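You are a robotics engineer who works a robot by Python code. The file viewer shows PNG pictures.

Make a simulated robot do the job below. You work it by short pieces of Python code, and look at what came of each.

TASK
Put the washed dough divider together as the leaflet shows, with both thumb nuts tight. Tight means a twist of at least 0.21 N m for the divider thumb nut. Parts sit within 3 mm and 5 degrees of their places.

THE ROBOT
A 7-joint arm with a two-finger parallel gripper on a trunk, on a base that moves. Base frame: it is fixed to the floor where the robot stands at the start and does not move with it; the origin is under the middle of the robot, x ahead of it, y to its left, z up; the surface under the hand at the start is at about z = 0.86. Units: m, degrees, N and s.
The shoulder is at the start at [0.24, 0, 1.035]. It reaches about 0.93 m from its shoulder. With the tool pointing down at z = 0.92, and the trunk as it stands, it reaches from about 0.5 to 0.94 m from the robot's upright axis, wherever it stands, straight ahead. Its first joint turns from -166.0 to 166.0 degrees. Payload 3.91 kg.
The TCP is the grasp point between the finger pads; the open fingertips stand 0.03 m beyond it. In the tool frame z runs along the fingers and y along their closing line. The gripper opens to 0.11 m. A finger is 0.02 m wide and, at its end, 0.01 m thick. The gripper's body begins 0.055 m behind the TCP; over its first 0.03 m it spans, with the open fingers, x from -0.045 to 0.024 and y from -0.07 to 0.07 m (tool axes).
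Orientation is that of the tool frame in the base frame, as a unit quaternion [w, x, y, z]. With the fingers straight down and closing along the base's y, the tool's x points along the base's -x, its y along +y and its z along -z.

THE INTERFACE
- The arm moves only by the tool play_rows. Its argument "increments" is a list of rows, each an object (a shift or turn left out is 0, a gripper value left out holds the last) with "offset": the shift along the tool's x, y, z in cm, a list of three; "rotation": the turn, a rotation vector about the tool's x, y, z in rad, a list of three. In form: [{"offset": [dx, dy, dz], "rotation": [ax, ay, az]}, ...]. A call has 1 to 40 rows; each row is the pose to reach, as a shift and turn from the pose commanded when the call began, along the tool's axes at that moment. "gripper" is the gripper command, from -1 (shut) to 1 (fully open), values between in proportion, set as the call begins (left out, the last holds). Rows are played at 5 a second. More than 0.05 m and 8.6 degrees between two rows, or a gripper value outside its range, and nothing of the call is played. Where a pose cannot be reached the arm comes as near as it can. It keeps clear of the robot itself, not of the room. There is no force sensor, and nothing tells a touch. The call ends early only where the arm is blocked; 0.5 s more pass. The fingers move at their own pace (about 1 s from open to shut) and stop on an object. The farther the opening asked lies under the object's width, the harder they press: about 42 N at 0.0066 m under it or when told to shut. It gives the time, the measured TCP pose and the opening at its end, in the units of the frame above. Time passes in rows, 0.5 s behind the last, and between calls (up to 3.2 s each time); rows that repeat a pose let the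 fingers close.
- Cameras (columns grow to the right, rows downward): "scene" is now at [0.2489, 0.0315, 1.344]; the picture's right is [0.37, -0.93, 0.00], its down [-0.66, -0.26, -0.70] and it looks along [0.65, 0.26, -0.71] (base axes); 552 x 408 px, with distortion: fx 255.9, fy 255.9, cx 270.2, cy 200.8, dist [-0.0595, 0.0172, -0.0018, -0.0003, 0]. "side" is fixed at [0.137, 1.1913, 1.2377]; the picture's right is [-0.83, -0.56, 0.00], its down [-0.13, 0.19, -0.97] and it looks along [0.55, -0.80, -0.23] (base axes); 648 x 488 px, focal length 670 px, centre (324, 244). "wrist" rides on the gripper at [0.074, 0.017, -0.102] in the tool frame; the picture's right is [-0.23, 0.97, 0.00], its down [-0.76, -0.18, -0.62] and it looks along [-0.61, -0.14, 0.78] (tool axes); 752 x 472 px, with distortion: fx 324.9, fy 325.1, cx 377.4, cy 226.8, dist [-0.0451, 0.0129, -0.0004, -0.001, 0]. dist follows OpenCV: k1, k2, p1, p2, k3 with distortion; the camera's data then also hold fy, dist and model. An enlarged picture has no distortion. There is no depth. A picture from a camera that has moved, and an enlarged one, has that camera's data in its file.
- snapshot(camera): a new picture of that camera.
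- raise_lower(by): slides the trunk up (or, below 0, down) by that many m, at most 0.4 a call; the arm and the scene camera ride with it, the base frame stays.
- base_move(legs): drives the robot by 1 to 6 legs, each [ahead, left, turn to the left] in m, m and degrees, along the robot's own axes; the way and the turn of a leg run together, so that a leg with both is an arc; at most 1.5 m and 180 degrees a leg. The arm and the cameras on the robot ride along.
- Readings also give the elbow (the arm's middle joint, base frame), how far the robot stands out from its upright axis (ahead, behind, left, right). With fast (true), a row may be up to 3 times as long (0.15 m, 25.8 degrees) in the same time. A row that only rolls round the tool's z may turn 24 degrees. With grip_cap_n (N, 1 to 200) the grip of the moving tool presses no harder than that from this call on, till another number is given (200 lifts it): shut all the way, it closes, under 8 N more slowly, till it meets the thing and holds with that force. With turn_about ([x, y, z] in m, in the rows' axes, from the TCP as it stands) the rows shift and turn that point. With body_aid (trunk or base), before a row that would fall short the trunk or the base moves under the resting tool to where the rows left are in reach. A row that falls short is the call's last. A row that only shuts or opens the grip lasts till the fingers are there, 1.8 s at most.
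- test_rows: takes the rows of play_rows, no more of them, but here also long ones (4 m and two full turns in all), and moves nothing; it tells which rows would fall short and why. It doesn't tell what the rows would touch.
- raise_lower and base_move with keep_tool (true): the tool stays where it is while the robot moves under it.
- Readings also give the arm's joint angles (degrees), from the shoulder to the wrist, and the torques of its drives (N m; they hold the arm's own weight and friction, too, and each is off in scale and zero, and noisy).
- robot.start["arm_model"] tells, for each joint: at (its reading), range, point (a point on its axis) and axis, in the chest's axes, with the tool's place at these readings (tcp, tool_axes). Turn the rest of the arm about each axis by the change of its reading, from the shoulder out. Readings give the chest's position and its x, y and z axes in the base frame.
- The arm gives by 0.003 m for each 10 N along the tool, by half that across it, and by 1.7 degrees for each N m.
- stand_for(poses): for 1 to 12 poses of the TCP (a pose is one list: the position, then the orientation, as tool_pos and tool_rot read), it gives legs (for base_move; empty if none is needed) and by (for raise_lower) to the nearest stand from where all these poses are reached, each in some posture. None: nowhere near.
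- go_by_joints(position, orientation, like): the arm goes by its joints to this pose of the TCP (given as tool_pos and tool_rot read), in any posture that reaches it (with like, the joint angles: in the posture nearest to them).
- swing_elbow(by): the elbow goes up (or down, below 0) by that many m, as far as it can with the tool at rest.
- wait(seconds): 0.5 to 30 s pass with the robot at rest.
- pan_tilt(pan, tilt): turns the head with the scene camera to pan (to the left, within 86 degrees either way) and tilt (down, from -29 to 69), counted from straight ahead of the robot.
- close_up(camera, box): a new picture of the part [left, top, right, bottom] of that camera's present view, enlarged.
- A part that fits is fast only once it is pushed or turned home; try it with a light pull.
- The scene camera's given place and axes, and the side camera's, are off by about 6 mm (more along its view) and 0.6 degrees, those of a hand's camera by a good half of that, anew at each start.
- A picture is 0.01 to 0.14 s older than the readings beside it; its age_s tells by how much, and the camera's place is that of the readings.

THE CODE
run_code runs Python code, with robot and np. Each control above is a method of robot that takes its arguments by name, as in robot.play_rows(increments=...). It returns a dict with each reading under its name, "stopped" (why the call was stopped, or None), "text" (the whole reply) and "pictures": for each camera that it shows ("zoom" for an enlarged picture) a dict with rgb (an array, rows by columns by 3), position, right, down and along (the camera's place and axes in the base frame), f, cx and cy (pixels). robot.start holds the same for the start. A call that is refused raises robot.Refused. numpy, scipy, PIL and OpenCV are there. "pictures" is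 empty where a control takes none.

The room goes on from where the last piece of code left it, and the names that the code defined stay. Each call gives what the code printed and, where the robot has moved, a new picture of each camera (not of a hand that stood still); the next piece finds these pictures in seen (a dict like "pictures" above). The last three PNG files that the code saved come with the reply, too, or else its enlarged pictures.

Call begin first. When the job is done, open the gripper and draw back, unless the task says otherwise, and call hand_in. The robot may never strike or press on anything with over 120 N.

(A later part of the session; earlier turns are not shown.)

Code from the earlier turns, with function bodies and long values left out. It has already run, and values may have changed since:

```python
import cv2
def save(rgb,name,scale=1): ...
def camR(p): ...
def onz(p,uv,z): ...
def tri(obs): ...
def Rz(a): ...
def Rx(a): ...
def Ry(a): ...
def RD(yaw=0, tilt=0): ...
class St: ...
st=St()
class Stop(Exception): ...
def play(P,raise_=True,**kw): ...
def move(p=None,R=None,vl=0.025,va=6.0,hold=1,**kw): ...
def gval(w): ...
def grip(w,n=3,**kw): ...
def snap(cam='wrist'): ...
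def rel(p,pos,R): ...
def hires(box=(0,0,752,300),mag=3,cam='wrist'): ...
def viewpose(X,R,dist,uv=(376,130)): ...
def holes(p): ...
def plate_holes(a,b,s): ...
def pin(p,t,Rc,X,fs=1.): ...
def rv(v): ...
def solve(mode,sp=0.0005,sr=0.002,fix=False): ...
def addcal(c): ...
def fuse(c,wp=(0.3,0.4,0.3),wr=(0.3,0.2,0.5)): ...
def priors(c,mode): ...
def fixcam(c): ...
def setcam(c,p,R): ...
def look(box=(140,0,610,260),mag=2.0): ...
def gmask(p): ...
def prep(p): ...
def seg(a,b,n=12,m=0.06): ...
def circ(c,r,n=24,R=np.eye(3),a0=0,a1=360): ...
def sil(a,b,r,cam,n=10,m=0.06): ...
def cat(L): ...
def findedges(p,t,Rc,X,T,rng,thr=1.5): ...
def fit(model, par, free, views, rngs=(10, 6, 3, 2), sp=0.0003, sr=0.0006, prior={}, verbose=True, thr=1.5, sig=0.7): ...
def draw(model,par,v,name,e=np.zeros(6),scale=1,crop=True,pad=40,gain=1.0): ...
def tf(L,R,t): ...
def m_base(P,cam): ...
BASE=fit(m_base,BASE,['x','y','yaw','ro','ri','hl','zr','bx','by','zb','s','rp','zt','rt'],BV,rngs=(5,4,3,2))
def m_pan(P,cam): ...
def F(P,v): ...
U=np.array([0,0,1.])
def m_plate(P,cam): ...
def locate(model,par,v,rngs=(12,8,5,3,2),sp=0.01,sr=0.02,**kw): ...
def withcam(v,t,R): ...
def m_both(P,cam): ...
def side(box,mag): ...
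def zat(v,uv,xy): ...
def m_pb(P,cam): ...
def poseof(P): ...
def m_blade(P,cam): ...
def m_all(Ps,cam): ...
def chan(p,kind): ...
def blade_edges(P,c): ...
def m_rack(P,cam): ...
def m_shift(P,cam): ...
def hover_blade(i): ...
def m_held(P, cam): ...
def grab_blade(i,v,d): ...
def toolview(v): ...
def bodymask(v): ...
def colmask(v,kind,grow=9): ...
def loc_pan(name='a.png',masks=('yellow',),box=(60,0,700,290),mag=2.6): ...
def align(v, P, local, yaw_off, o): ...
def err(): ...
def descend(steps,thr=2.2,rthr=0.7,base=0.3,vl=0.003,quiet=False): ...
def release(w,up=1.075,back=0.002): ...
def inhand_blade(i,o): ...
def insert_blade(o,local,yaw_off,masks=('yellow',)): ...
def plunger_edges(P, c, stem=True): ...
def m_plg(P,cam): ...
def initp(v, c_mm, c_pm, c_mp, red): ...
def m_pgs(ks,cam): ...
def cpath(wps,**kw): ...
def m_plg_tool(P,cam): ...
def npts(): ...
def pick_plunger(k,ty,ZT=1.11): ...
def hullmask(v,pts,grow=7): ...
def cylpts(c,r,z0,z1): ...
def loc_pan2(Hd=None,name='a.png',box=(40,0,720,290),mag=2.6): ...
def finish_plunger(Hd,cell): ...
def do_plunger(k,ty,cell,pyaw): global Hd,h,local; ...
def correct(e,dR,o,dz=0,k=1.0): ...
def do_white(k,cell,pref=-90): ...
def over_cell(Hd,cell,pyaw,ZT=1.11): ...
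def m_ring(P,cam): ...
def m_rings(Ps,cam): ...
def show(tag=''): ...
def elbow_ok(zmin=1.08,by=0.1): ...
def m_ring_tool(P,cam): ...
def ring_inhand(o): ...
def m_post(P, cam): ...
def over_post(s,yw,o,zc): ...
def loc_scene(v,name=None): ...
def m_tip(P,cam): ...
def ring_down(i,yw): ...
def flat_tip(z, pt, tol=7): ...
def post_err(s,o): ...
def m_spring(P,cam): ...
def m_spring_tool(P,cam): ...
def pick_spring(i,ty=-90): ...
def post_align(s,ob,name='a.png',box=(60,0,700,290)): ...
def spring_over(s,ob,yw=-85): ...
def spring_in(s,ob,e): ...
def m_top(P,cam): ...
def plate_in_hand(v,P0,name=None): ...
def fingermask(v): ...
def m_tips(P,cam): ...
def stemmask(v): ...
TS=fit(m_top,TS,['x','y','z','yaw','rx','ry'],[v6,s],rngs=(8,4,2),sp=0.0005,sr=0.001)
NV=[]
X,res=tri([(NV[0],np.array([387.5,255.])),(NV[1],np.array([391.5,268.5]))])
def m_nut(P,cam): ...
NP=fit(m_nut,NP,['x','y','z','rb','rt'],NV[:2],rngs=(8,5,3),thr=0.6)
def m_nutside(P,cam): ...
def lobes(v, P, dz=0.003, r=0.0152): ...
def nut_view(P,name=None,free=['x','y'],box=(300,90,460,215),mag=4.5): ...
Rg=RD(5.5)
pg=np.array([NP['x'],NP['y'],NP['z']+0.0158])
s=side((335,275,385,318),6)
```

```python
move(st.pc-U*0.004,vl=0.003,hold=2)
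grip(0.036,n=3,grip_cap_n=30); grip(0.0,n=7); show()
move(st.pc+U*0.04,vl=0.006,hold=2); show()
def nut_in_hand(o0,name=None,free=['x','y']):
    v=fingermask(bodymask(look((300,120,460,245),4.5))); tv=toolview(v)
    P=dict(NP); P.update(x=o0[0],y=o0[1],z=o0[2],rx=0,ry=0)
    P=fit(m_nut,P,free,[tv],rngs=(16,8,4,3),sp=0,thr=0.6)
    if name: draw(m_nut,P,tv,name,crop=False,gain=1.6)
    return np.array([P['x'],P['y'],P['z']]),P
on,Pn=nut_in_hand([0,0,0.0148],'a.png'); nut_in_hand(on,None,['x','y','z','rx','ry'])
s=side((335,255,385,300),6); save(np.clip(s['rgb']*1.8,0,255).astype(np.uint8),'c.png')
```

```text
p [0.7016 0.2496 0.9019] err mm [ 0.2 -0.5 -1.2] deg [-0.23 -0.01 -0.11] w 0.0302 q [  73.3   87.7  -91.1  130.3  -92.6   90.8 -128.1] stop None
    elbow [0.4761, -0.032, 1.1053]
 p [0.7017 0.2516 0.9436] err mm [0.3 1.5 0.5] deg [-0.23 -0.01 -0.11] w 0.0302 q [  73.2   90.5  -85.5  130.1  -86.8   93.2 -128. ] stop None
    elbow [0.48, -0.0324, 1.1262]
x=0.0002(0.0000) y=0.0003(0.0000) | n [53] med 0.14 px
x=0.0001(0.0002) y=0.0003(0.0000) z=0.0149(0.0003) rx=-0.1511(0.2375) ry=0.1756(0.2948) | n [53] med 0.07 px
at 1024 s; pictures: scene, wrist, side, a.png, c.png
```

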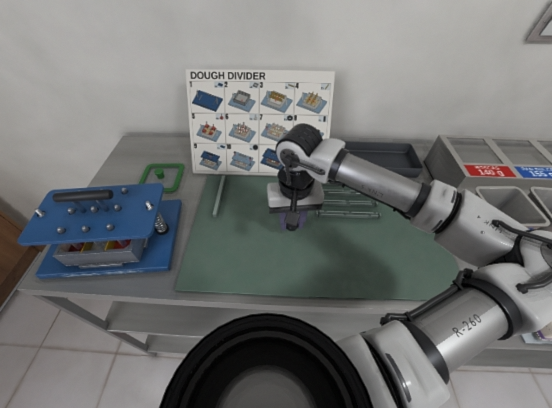

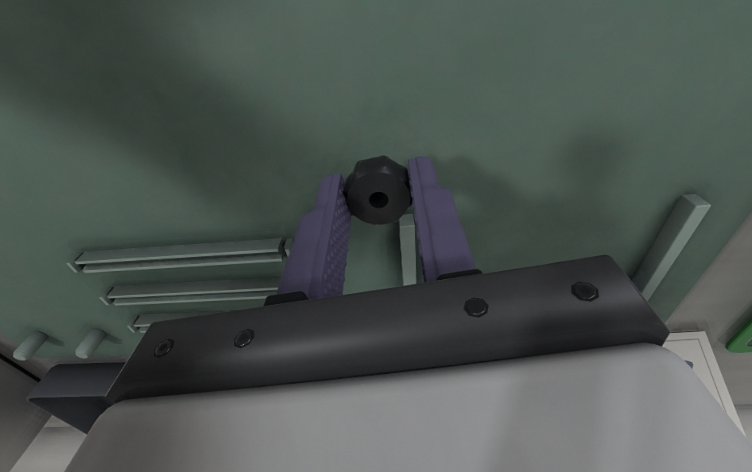

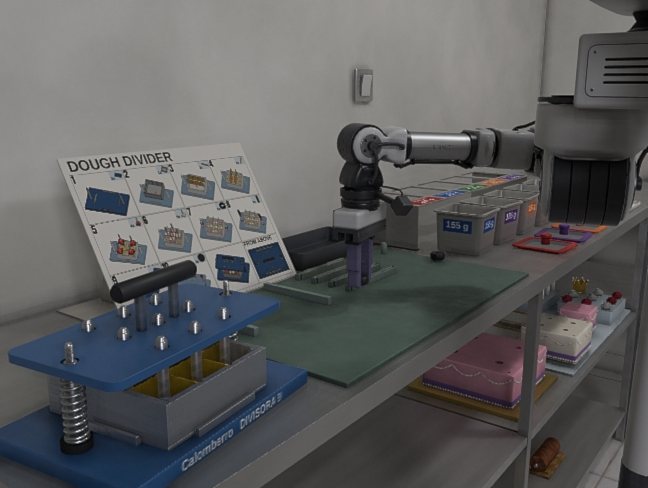

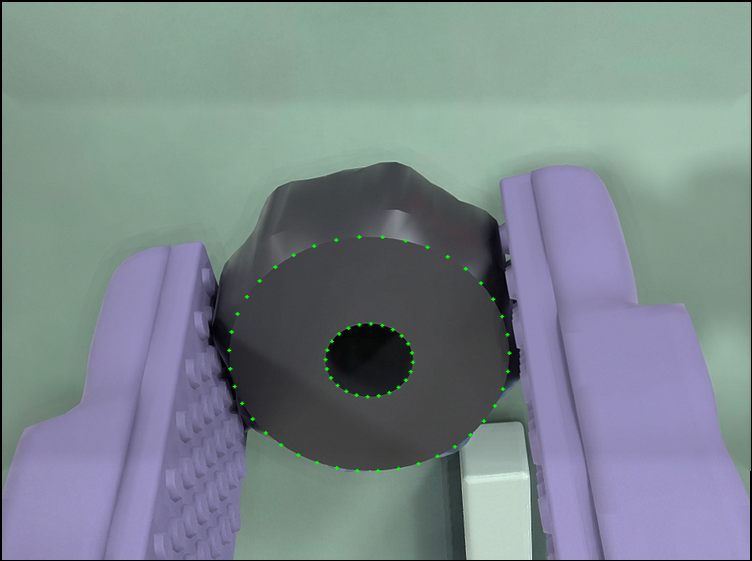

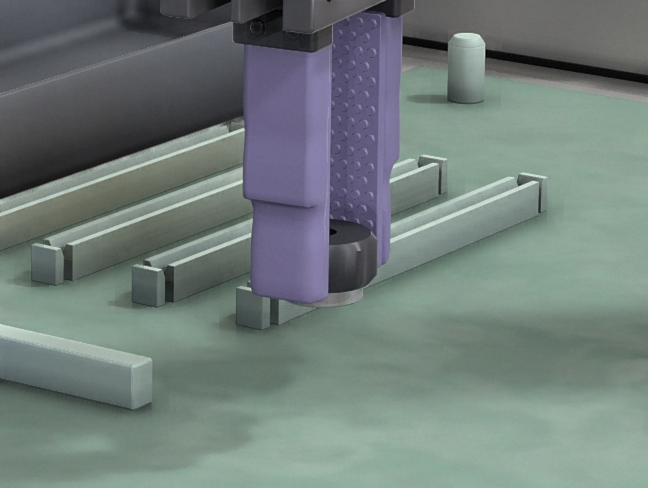

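```python
PL=F(BASE,[0,0.125,BASE['zt']]); PR=F(BASE,[0,-0.125,BASE['zt']]); print(PL,PR)
Rs=RD(62)
cpath([(st.pc*[1,1,0]+U*1.11,st.Rc),([0.69,0.55,1.11],RD(20)),(PL*[1,1,0]+U*1.11,Rs)],vl=0.025); elbow_ok(); show()
move(PL*[1,1,0]+[-0.0005,-0.0004,1.050],vl=0.012,hold=3); show()
def loc_plate(v,name=None):
    stemmask(v)
    hullmask(v,cylpts(v['fp']+v['fR']@[0,0,0],0.018,v['fp'][2]-0.036,v['fp'][2]-0.012))
    for P_ in(PL,PR): hullmask(v,cylpts(P_,0.0042,0.976,0.994),3)
    hullmask(v,[F(TS,[a*0.011,b*0.059,z]) for a in(-1,1) for b in(-1,1) for z in(0.976,1.037)],3)
    Q=dict(TS,handle=0); Q=fit(m_top,Q,['x','y'],[v],rngs=(8,5,3,2),sp=0)
    if name: draw(m_top,Q,v,name,crop=False,gain=1.3)
    return np.array([Q['x']-TS['x'],Q['y']-TS['y'],0])
v=fingermask(bodymask(look((100,0,660,280),2.2))); d=loc_plate(v,'a.png'); print('plate shift',d*1000)
ob=on+[0,0,0.019]; print('post - nut bottom',(PL+d-v['fp']-v['fR']@ob)*1000)
z=bodymask(look((330,110,430,175),6)); draw(m_tip,dict(x=PL[0],y=PL[1],z=PL[2],r=0.0029),z,'b.png',crop=False,gain=1.3)
s=side((20,290,130,375),6); save(np.clip(s['rgb']*1.5,0,255).astype(np.uint8),'c.png')
```

```text
[0.6859 0.8238 0.9936] [0.7079 0.5748 0.9936]
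 p [0.6863 0.8242 1.1085] err mm [ 0.4  0.4 -1.5] deg [ 0.    0.   -0.25] w 0.0302 q [ -24.3  108.4  -87.1   60.5  -75.1  101.3 -154.8] stop None
    elbow [0.6363, 0.4742, 1.2337]
 p [0.6856 0.8234 1.0487] err mm [ 0.2  0.  -1.3] deg [ 0.    0.   -0.25] w 0.0302 q [ -22.   104.   -89.1   66.5  -77.4   96.2 -152.3] stop None
    elbow [0.6474, 0.4689, 1.2094]
x=0.6974(0.0001) y=0.7008(0.0001) | n [35] med 0.30 px
plate shift [-0.1181  1.0362  0.    ]
post - nut bottom [  0.4909   1.3179 -21.7058]
at 1036 s; pictures: scene, wrist, side, a.png, b.png, c.png
```

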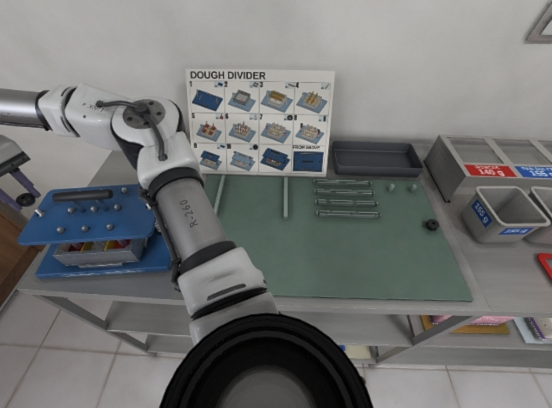

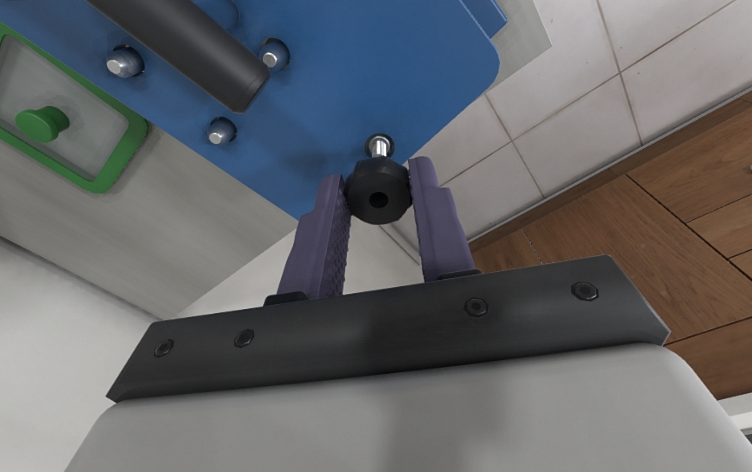

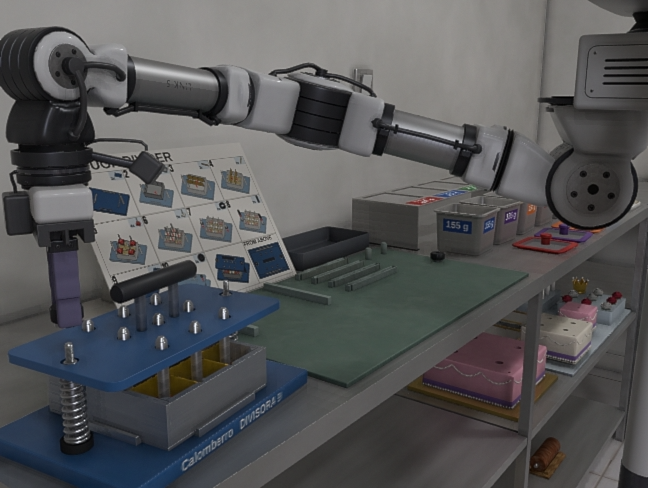

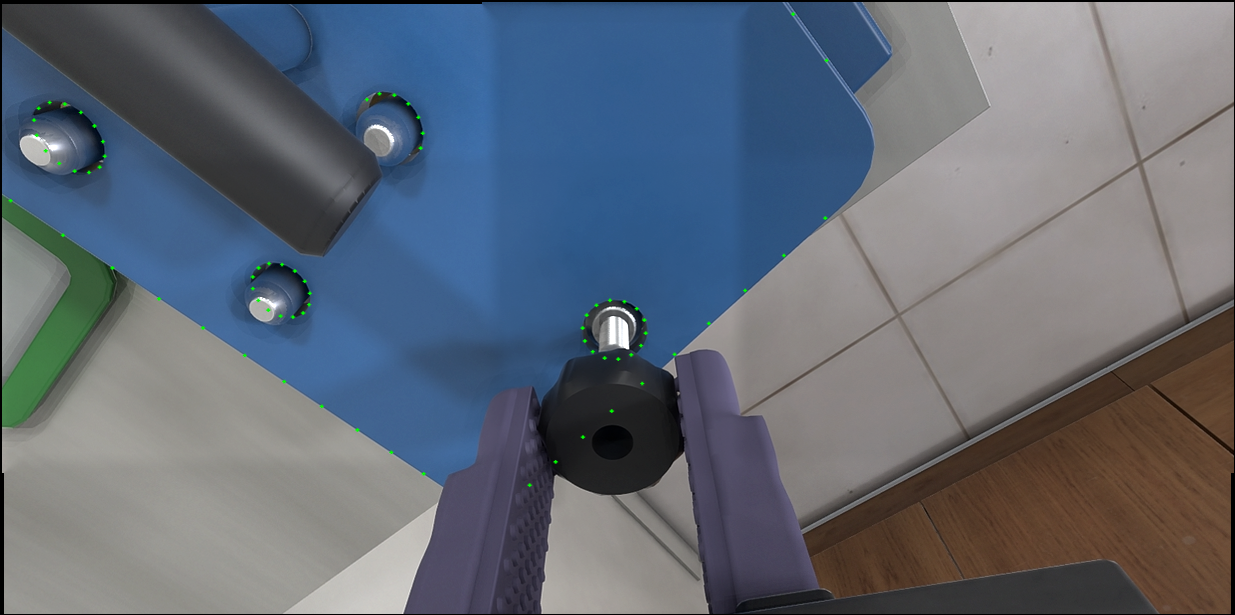

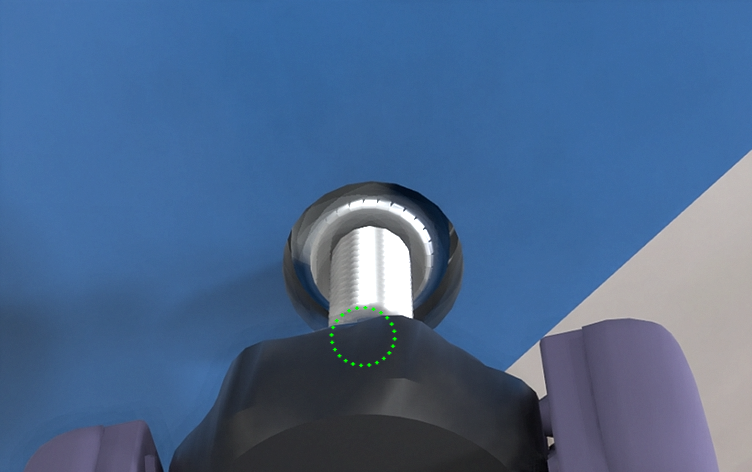

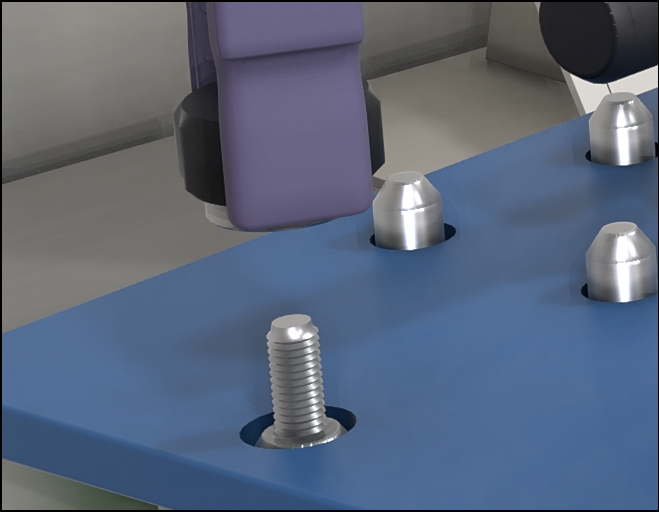

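```python
def m_stud(P,cam):
    return sil([P['x'],P['y'],P['z0']],[P['x'],P['y'],P['z1']],P['r'],cam,12)
def m_head(P,cam):
    # outline of the lobed head, seen from the side: the outermost lobes
    c=np.array([P['x'],P['y'],0]); d=c-cam; d[2]=0; d/=np.linalg.norm(d); u=np.cross(U,d)
    h=np.max([0.016*abs(np.cos(np.radians(P['ph']+45*k))*u[0]+np.sin(np.radians(P['ph']+45*k))*u[1]) for k in range(8)])
    return [seg(c+s_*u*(h+P['dr'])+U*(P['z']-0.011),c+s_*u*(h+P['dr'])+U*(P['z']-0.004),10) for s_ in(-1,1)]
def side_gap(Pp,box,name=None):
    s=side(box,6); prep(s); cam=np.array(s['position']); d=Pp-cam; d[2]=0; d/=np.linalg.norm(d); u=np.cross(U,d)
    c=st.pc+st.Rc@on; yaw=np.degrees(np.arctan2(-st.Rc[1,0],-st.Rc[0,0]))
    def m(P,cam):
        a=Pp+u*P['a']; b=c+u*P['b']
        return m_stud(dict(x=a[0],y=a[1],z0=0.980,z1=0.989,r=P['r']),cam)+m_head(dict(x=b[0],y=b[1],z=c[2]-0.001,ph=yaw+22.5,dr=P['dr']),cam)
    P=fit(m,dict(a=0,b=0,r=0.0038,dr=0),['a','b','r','dr'],[s],rngs=(14,8,4),sp=0,thr=0.8)
    if name: draw(m,P,s,name,crop=False,gain=1.5)
    e=((Pp+u*P['a'])-(c+u*P['b']))@u; print('side: post-nut mm %.2f along'%(e*1000),u); return e,u
move(st.pc+st.Rc[:,1]*0.0006-U*0.018,vl=0.005,hold=3); show()
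e,u=side_gap(PL,(20,300,130,385),'c.png')
z=bodymask(look((330,130,430,195),6)); 
def m_root(P,cam): return [circ([P['x'],P['y'],0.975],0.006,30)]
c=z['fp']+z['fR']@on; print(c); draw(m_root,dict(x=c[0],y=c[1]),z,'b.png',crop=False,gain=1.3)
```

```text
p [0.6847 0.8232 1.0328] err mm [-0.1 -0.5  0.8] deg [ 0.    0.   -0.25] w 0.0302 q [ -21.8  102.8  -89.8   67.6  -78.1   94.9 -151.7] stop None
    elbow [0.6521, 0.4653, 1.2006]
a=-0.0000(0.0000) b=0.0002(0.0000) r=0.0039(0.0000) dr=0.0000(0.0000) | n [44] med 0.14 px
side: post-nut mm 0.72 along [ 0.5592  0.8291 -0.    ]
[0.6845 0.8237 1.0176]
at 1038 s; pictures: scene, wrist, side, c.png, b.png
```

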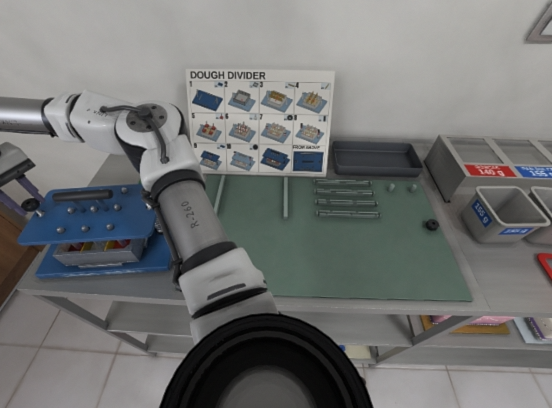

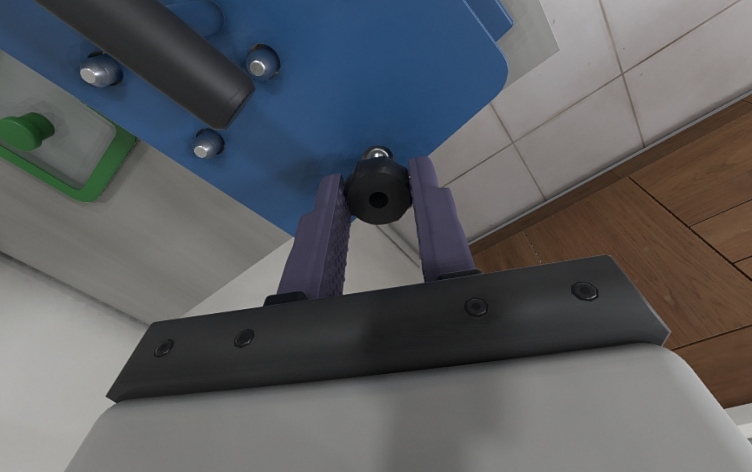

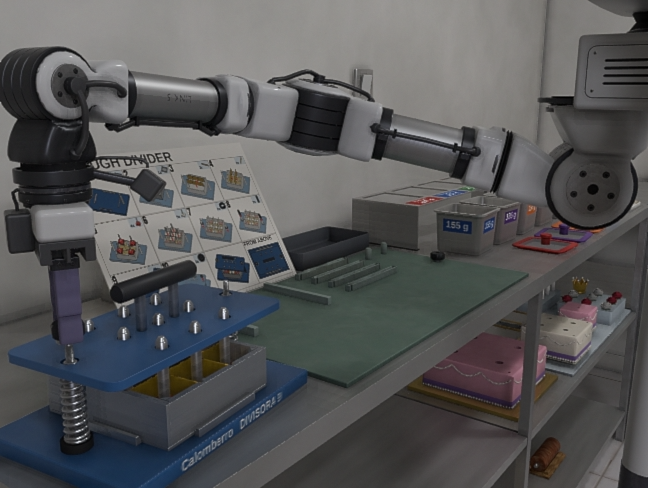

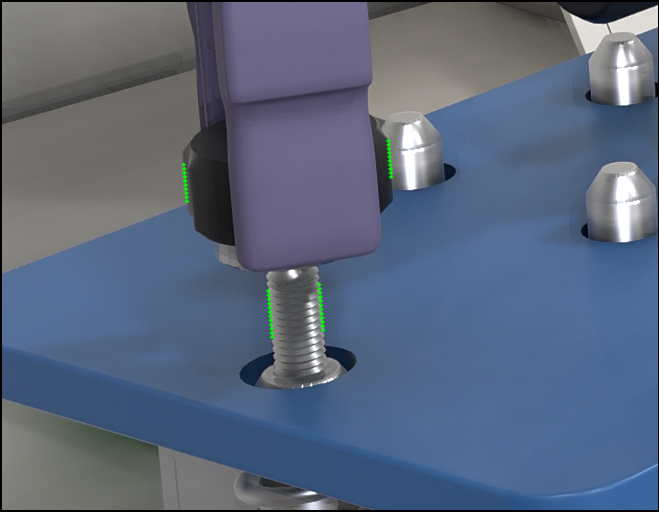

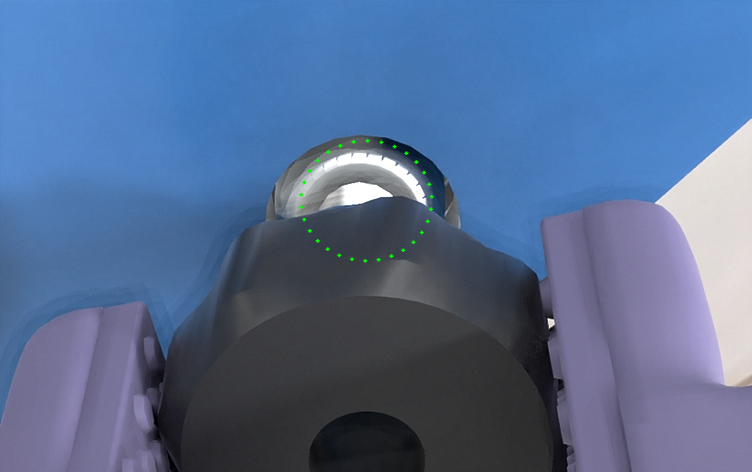

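```python
move(st.pc+[0.0008,0.0003,-0.002],hold=3); e,u=side_gap(PL,(20,300,130,385))
for i in range(12):
    ok=descend([1.5],base=0.0,thr=1.8); 
    if not ok: break
show(); print(st.tq)
e,u=side_gap(PL,(20,300,130,385),'c.png'); nut_in_hand(on,'a.png',['x','y','z','rx','ry'])
```

```text
a=-0.0000(0.0000) b=0.0008(0.0000) r=0.0039(0.0000) dr=-0.0004(0.0000) | n [44] med 0.18 px
side: post-nut mm -0.61 along [ 0.5592  0.8291 -0.    ]
z1.0285 e(1.5 -0.7 0.2) r(0.00 0.00 -0.25)
z1.0270 e(0.8 -0.3 0.7) r(0.00 0.00 -0.25)
z1.0255 e(-0.7 0.1 0.1) r(0.00 0.00 -0.25)
z1.0240 e(0.8 -0.8 0.0) r(0.00 0.00 -0.25)
z1.0225 e(0.2 -0.5 0.4) r(0.00 0.00 -0.25)
z1.0210 e(-0.0 0.2 1.2) r(0.00 0.00 -0.25)
z1.0195 e(0.7 0.1 0.7) r(0.00 0.00 -0.25)
z1.0180 e(0.8 -0.1 0.1) r(0.00 0.00 -0.25)
z1.0165 e(0.4 0.5 0.1) r(0.06 -0.10 -0.25)
z1.0150 e(0.4 0.5 1.6) r(0.06 -0.10 -0.25)
z1.0135 e(0.4 0.5 3.1) r(0.06 -0.10 -0.25) 
CONTACT
 p [0.686  0.8245 1.0166] err mm [0.4 0.5 3.1] deg [ 0.06 -0.1  -0.25] w 0.0302 q [ -21.5  101.6  -90.6   68.3  -79.1   93.6 -151.5] stop None
    elbow [0.6529, 0.4667, 1.1926]
[-2.08 15.28  6.45 -0.38  0.09  0.22 -0.08]
a=0.0000(0.0000) b=0.0001(0.0000) r=0.1758(0.0000) dr=0.0000(0.0000) | n [20] med 0.09 px
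side: post-nut mm 0.08 along [ 0.5592  0.8291 -0.    ]
x=0.0001(0.0002) y=0.0003(0.0000) z=0.0150(0.0003) rx=-0.0277(0.2354) ry=0.2387(0.3093) | n [54] med 0.14 px
at 1044 s; pictures: scene, wrist, side, c.png, a.png
```

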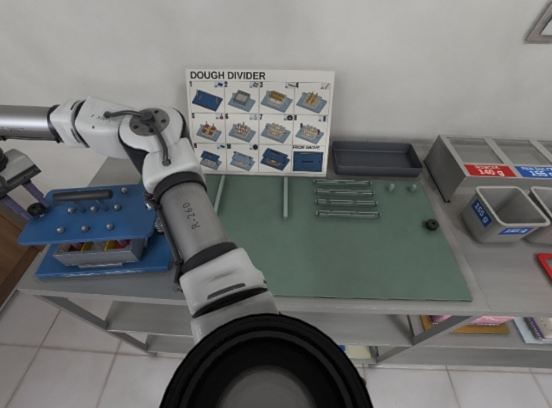

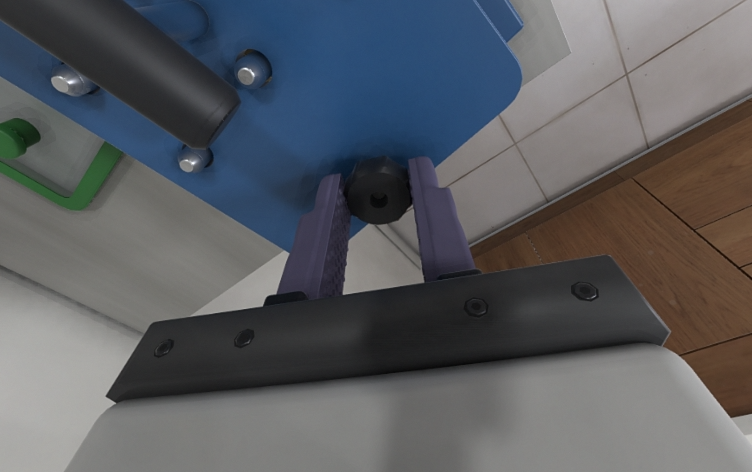

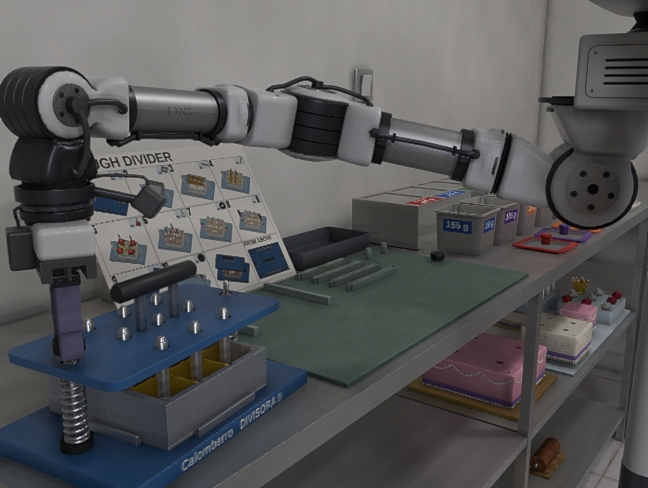

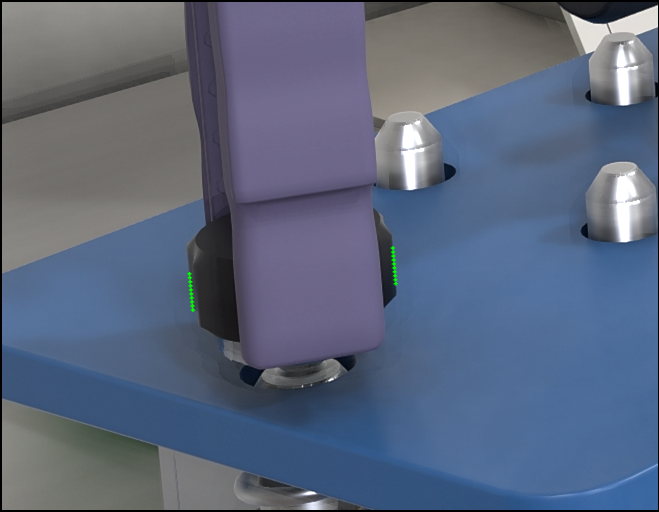

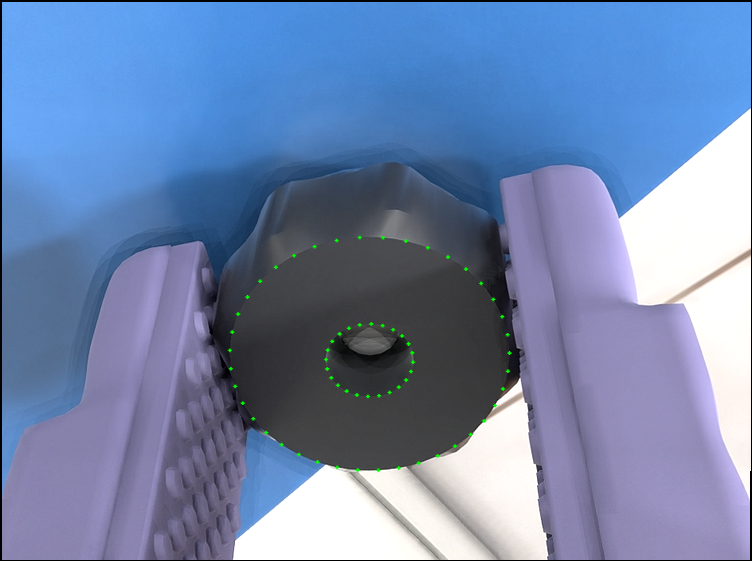

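```python
LOG=[]
def yawof(R): return np.degrees(np.arctan2(-R[1,0],-R[0,0]))
def turn1(a,dz=0,hold=0):
    p=st.pc-U*dz*0.001; n=max(1,int(np.ceil(abs(a)/8)))
    P=[(st.pc+(p-st.pc)*k/n,Rz(-a*k/n)@st.Rc) for k in range(1,n+1)]; P+=[P[-1]]*hold
    play(P); e,r=err(); LOG.append((st.q[6],st.pc[2],st.p[2],*e,*r,st.tq[6],st.w))
    return e,r
def pl(e,r): print('q7 %.1f zc %.4f z %.4f e(%.1f %.1f %.1f) r(%.2f %.2f %.2f) t7 %.2f w %.4f'%(st.q[6],st.pc[2],st.p[2],*e,*r,st.tq[6],st.w))
move(st.pc+U*0.001,hold=1)
for i in range(18):
    e,r=turn1(5 if i<3 else 10); pl(e,r)
    if r[2]>0.55 or np.abs(r[:2]).max()>0.7: print('resists'); break
s=side((20,300,130,385),6); save(np.clip(s['rgb']*1.5,0,255).astype(np.uint8),'c.png'); nut_in_hand(on,'a.png',['x','y','z','rx','ry'])
```

```text
q7 -146.9 zc 1.0145 z 1.0166 e(0.3 0.5 2.1) r(0.21 -0.15 0.23) t7 -0.03 w 0.0302
q7 -141.6 zc 1.0145 z 1.0166 e(0.3 0.5 2.1) r(0.05 -0.10 -0.05) t7 -0.11 w 0.0302
q7 -136.7 zc 1.0145 z 1.0166 e(0.3 0.5 2.1) r(0.09 -0.21 -0.08) t7 -0.01 w 0.0302
q7 -127.0 zc 1.0145 z 1.0165 e(0.3 0.6 2.0) r(0.14 -0.07 0.20) t7 -0.04 w 0.0302
q7 -117.0 zc 1.0145 z 1.0165 e(0.4 0.6 2.0) r(0.11 0.03 -0.04) t7 -0.02 w 0.0302
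q7 -107.4 zc 1.0145 z 1.0165 e(0.3 0.6 2.0) r(0.00 0.00 0.25) t7 0.00 w 0.0302
q7 -97.1 zc 1.0145 z 1.0164 e(0.3 0.6 1.9) r(-0.11 -0.12 -0.12) t7 -0.03 w 0.0302
q7 -87.3 zc 1.0145 z 1.0164 e(0.3 0.7 1.9) r(-0.00 -0.11 0.02) t7 -0.03 w 0.0302
q7 -77.7 zc 1.0145 z 1.0163 e(0.3 0.7 1.8) r(-0.01 -0.11 0.14) t7 -0.02 w 0.0302
q7 -67.6 zc 1.0145 z 1.0163 e(0.3 0.8 1.8) r(0.09 -0.14 0.04) t7 -0.03 w 0.0302
q7 -57.8 zc 1.0145 z 1.0163 e(0.3 0.8 1.8) r(0.00 0.00 0.12) t7 -0.01 w 0.0302
q7 -48.0 zc 1.0145 z 1.0162 e(0.4 0.8 1.7) r(0.00 0.00 0.08) t7 0.01 w 0.0302
q7 -38.2 zc 1.0145 z 1.0162 e(0.4 0.8 1.7) r(0.05 0.10 0.38) t7 -0.06 w 0.0302
q7 -28.3 zc 1.0145 z 1.0162 e(0.5 0.8 1.7) r(-0.10 0.06 0.17) t7 -0.04 w 0.0302
q7 -18.2 zc 1.0145 z 1.0161 e(0.5 0.8 1.6) r(0.07 0.09 -0.17) t7 -0.09 w 0.0302
q7 -8.4 zc 1.0145 z 1.0161 e(0.5 0.8 1.6) r(-0.09 0.08 -0.19) t7 -0.03 w 0.0302
q7 1.6 zc 1.0145 z 1.0161 e(0.5 0.8 1.6) r(-0.08 0.08 -0.16) t7 -0.07 w 0.0302
q7 11.2 zc 1.0145 z 1.0156 e(-0.0 -0.4 1.1) r(-0.07 0.09 -0.07) t7 -0.08 w 0.0302
x=-0.0000(0.0002) y=0.0003(0.0000) z=0.0152(0.0003) rx=-0.0241(0.2358) ry=-0.1166(0.3158) | n [54] med 0.09 px
at 1057 s; pictures: scene, wrist, side, c.png, a.png
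```

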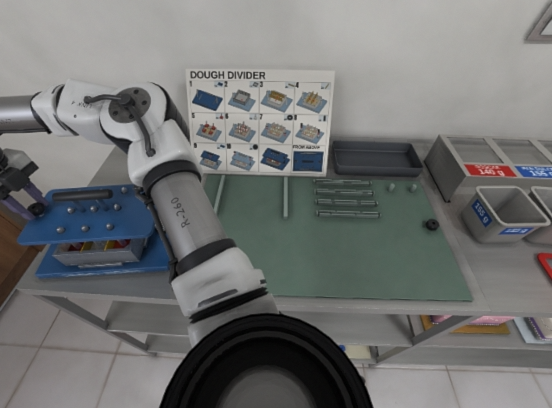

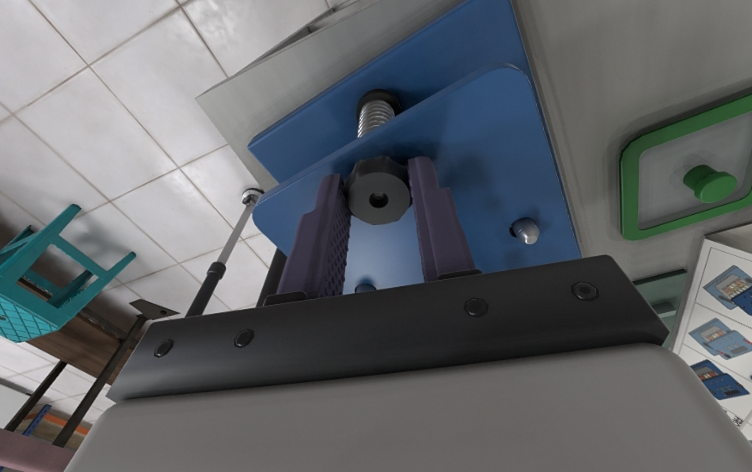

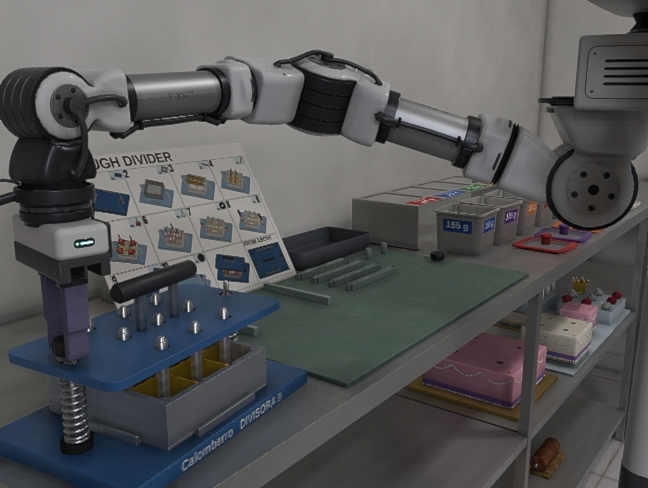

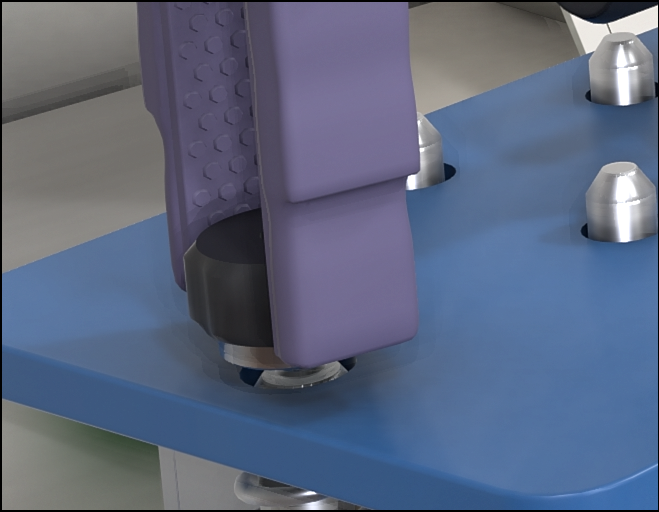

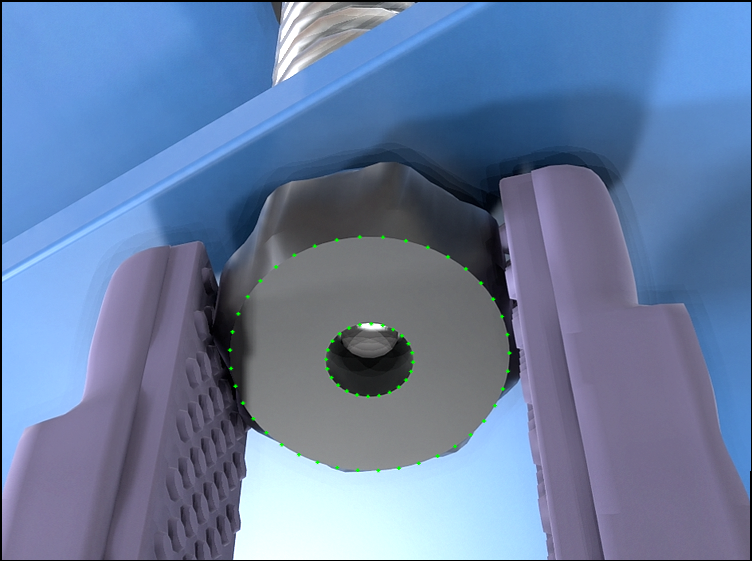

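```python
PITCH=1.25
def stroke(qend=163,step=10,tmax=0.13,every=4):
    k=0; T=[]
    while st.q[6]<qend-1:
        a=min(step,qend-st.q[6]); e,r=turn1(a,dz=a/360*PITCH); k+=1; T.append(st.tq[6])
        bad=abs(st.tq[6]+0.04)>tmax or r[2]>0.7 or np.abs(r[:2]).max()>0.7
        if bad or k%every==0: pl(e,r)
        if bad: print('RESISTS'); return False
    pl(e,r); print('mean t7 %.3f sd %.3f'%(np.mean(T),np.std(T))); return True
ok=stroke()
if ok:
    z0=st.p[2]; move(st.pc*[1,1,0]+U*(z0+0.0025),vl=0.002,hold=2); print('pull'); pl(*err())
    move(st.pc*[1,1,0]+U*z0,vl=0.002,hold=1); pl(*err())
```

```text
q7 49.9 zc 1.0144 z 1.0155 e(0.1 -0.5 1.1) r(0.00 0.00 0.09) t7 -0.08 w 0.0302
q7 89.8 zc 1.0142 z 1.0154 e(0.1 -0.6 1.2) r(0.00 0.00 -0.09) t7 -0.07 w 0.0302
q7 129.8 zc 1.0141 z 1.0152 e(0.1 -0.6 1.1) r(-0.04 -0.11 0.08) t7 -0.09 w 0.0302
q7 163.0 zc 1.0140 z 1.0151 e(-0.0 -0.7 1.1) r(-0.09 0.07 -0.25) t7 -0.05 w 0.0302
q7 163.0 zc 1.0140 z 1.0151 e(-0.0 -0.7 1.1) r(-0.09 0.07 -0.25) t7 -0.05 w 0.0302
mean t7 -0.049 sd 0.028
pull
q7 163.0 zc 1.0176 z 1.0151 e(-0.0 -0.6 -2.5) r(-0.09 0.07 -0.25) t7 -0.14 w 0.0302
q7 163.0 zc 1.0151 z 1.0151 e(-0.0 -0.7 0.0) r(-0.09 0.07 -0.25) t7 -0.15 w 0.0302
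at 1072 s; pictures: scene, wrist, side
```

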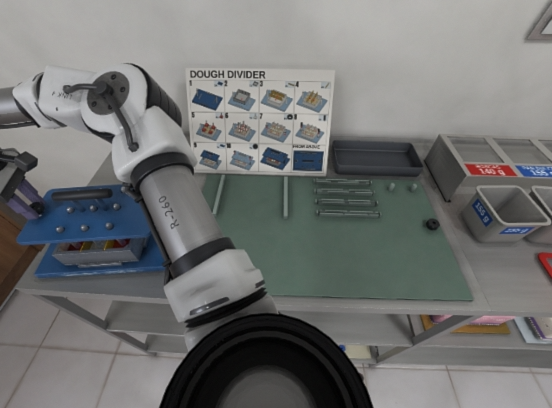

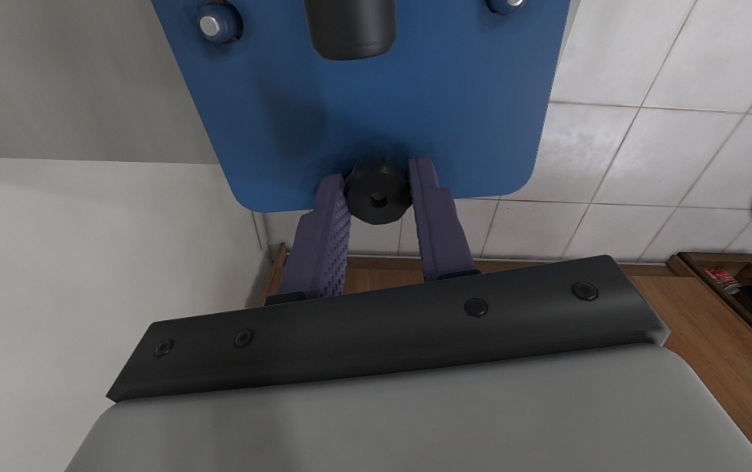

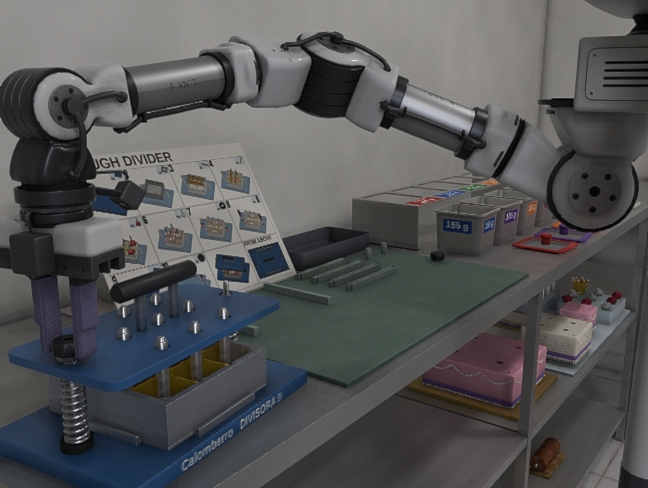

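```python
def rewind(a=315):
    grip(0.046,n=4)
    n=int(np.ceil(a/18)); w=np.array([0.4]+[1.0]*n+[0.4]); s_=np.cumsum(w)/w.sum(); R1=st.Rc.copy(); p=st.pc.copy()
    play([(p,Rz(a*t)@R1) for t in s_]+[(p,Rz(a)@R1)]*2)
def regrip(cap=20,a=315,name=None):
    rewind(a)
    o,P=nut_in_hand([0,0.0003,0.015],name,['x','y','z']); print('  nut in tool',o*1000)
    if np.hypot(o[0],o[1]-0.0003)>0.0016: raise Stop('nut off centre')
    grip(0.035,n=2,grip_cap_n=cap); grip(0.0,n=6); pl(*err())
    return o
regrip(name='a.png'); move(st.pc-U*0.0007,hold=0)
ok=stroke(every=6)
s=side((20,320,130,385),6); save(np.clip(s['rgb']*1.5,0,255).astype(np.uint8),'c.png')
```

```text
x=0.0004(0.0001) y=-0.0003(0.0000) z=0.0149(0.0001) | n [63] med 0.16 px
  nut in tool [ 0.3729 -0.2666 14.9425]
q7 -147.5 zc 1.0151 z 1.0152 e(-0.0 0.4 0.1) r(-0.10 -0.06 -0.00) t7 -0.03 w 0.0300
q7 -87.7 zc 1.0142 z 1.0150 e(0.1 -0.6 0.8) r(0.00 0.00 -0.06) t7 -0.03 w 0.0300
q7 -28.1 zc 1.0140 z 1.0148 e(-0.1 -0.9 0.8) r(0.10 -0.06 -0.01) t7 -0.04 w 0.0300
q7 31.3 zc 1.0138 z 1.0163 e(-0.1 -0.3 2.5) r(-0.10 -0.06 -0.10) t7 -0.02 w 0.0300
q7 90.1 zc 1.0136 z 1.0161 e(-0.2 -0.1 2.5) r(0.23 0.23 0.05) t7 -0.03 w 0.0300
q7 148.7 zc 1.0134 z 1.0159 e(-0.1 0.0 2.5) r(0.12 0.20 0.15) t7 -0.04 w 0.0300
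q7 162.9 zc 1.0133 z 1.0158 e(-0.0 0.1 2.5) r(0.23 0.11 -0.01) t7 -0.01 w 0.0300
mean t7 -0.033 sd 0.039
at 1105 s; pictures: scene, wrist, side, a.png, c.png
```

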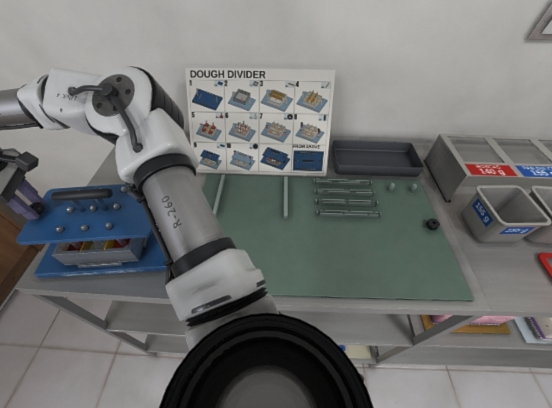

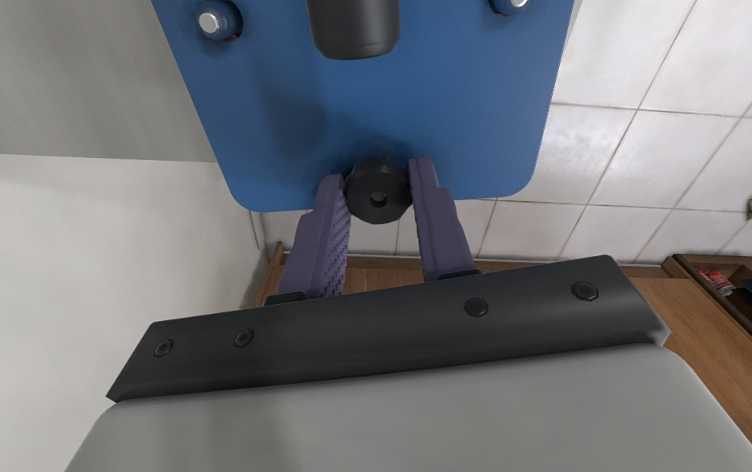

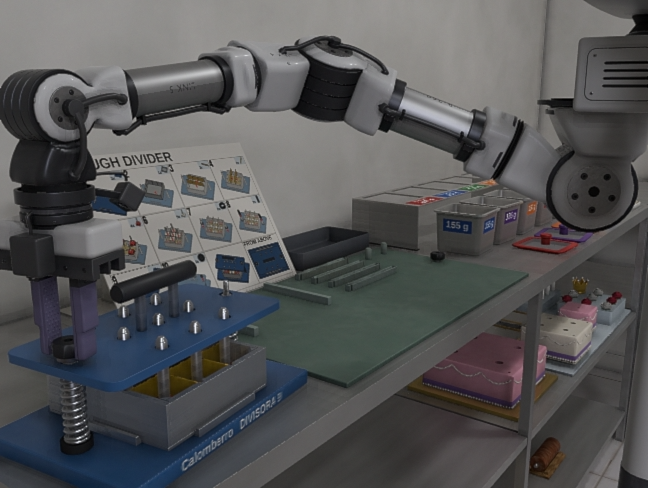

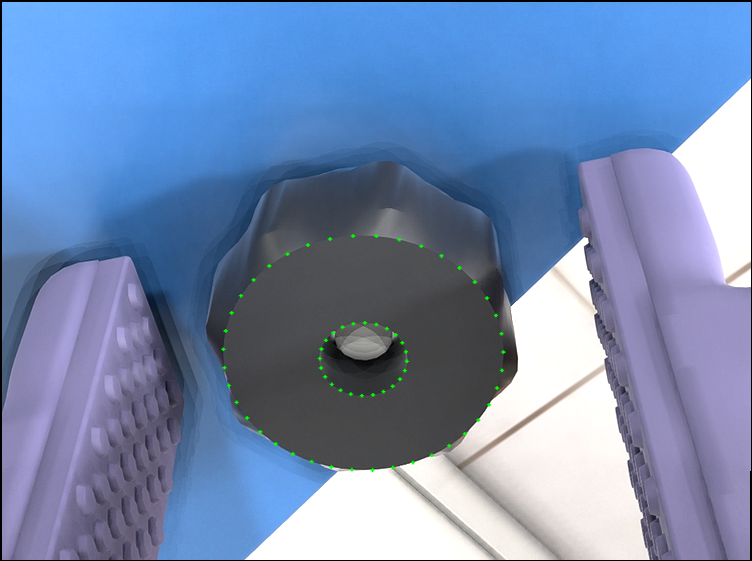

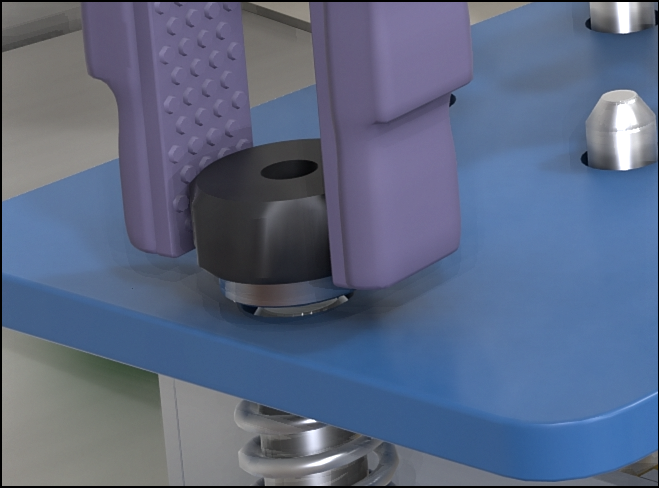

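```python
def gap_side(Pp,box,zt0,name='c.png'):
    s=fm=side(box,6); prep(s); w=st.w/2
    cam=np.array(s['position']); a0=np.degrees(np.arctan2(*(cam-Pp)[1::-1]))
    for s_ in(-1,1):
        c=st.pc+st.Rc@[0,s_*(w+0.005),0]
        if np.linalg.norm(c-cam)<np.linalg.norm(st.pc-cam)+0.004 and st.pc[2]<1.05:
            hullmask(s,[st.pc+st.Rc@np.array([a*0.011,s_*(w+b),z]) for a in(-1,1) for b,z in((0,0.032),(0.011,0.032),(0.016,0.0),(0,-0.02))],5)
    def m(P,cam):
        return [circ([Pp[0],Pp[1],P['zt']],0.0043,24),circ([Pp[0],Pp[1],P['zt']],0.0139,40),circ([Pp[0],Pp[1],P['zt']-P['h']],P['r'],20,a0=a0-70,a1=a0+70)]
    P=fit(m,dict(zt=zt0,h=0.019,r=0.0115),['zt','h'],[s],rngs=(10,6,3),sp=0,thr=0.6)
    if name: draw(m,P,s,name,crop=False,gain=1.5,scale=1.5)
    return P
gap_side(PL,(20,320,130,385),0.9990,None)
move(st.pc+U*0.0007,hold=0)
regrip(); move(st.pc-U*0.0005,hold=0)
ok=stroke(every=8)
G=gap_side(PL,(20,320,130,385),0.998)
```

```text
zt=1.0000(0.0000) h=0.0187(0.0001) | n [39] med 0.90 px
x=0.0002(0.0001) y=0.0008(0.0000) z=0.0160(0.0001) | n [64] med 0.16 px
  nut in tool [ 0.2202  0.8484 16.0289]
q7 -148.1 zc 1.0140 z 1.0163 e(0.8 -0.7 2.3) r(0.00 0.00 0.07) t7 -0.12 w 0.0296
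q7 -68.1 zc 1.0132 z 1.0160 e(0.7 -0.8 2.8) r(0.11 -0.02 0.05) t7 -0.05 w 0.0296
q7 11.2 zc 1.0130 z 1.0158 e(0.6 -0.7 2.8) r(-0.02 -0.16 0.05) t7 -0.07 w 0.0296
q7 89.7 zc 1.0127 z 1.0137 e(1.0 -0.6 1.0) r(-0.11 0.12 0.12) t7 0.02 w 0.0296
q7 162.8 zc 1.0124 z 1.0135 e(1.1 -0.7 1.1) r(0.07 0.09 -0.10) t7 -0.02 w 0.0296
q7 162.8 zc 1.0124 z 1.0135 e(1.1 -0.7 1.1) r(0.07 0.09 -0.10) t7 -0.02 w 0.0296
mean t7 -0.042 sd 0.035
zt=0.9990(0.0000) h=0.0187(0.0001) | n [39] med 0.60 px
at 1140 s; pictures: scene, wrist, side, c.png
```

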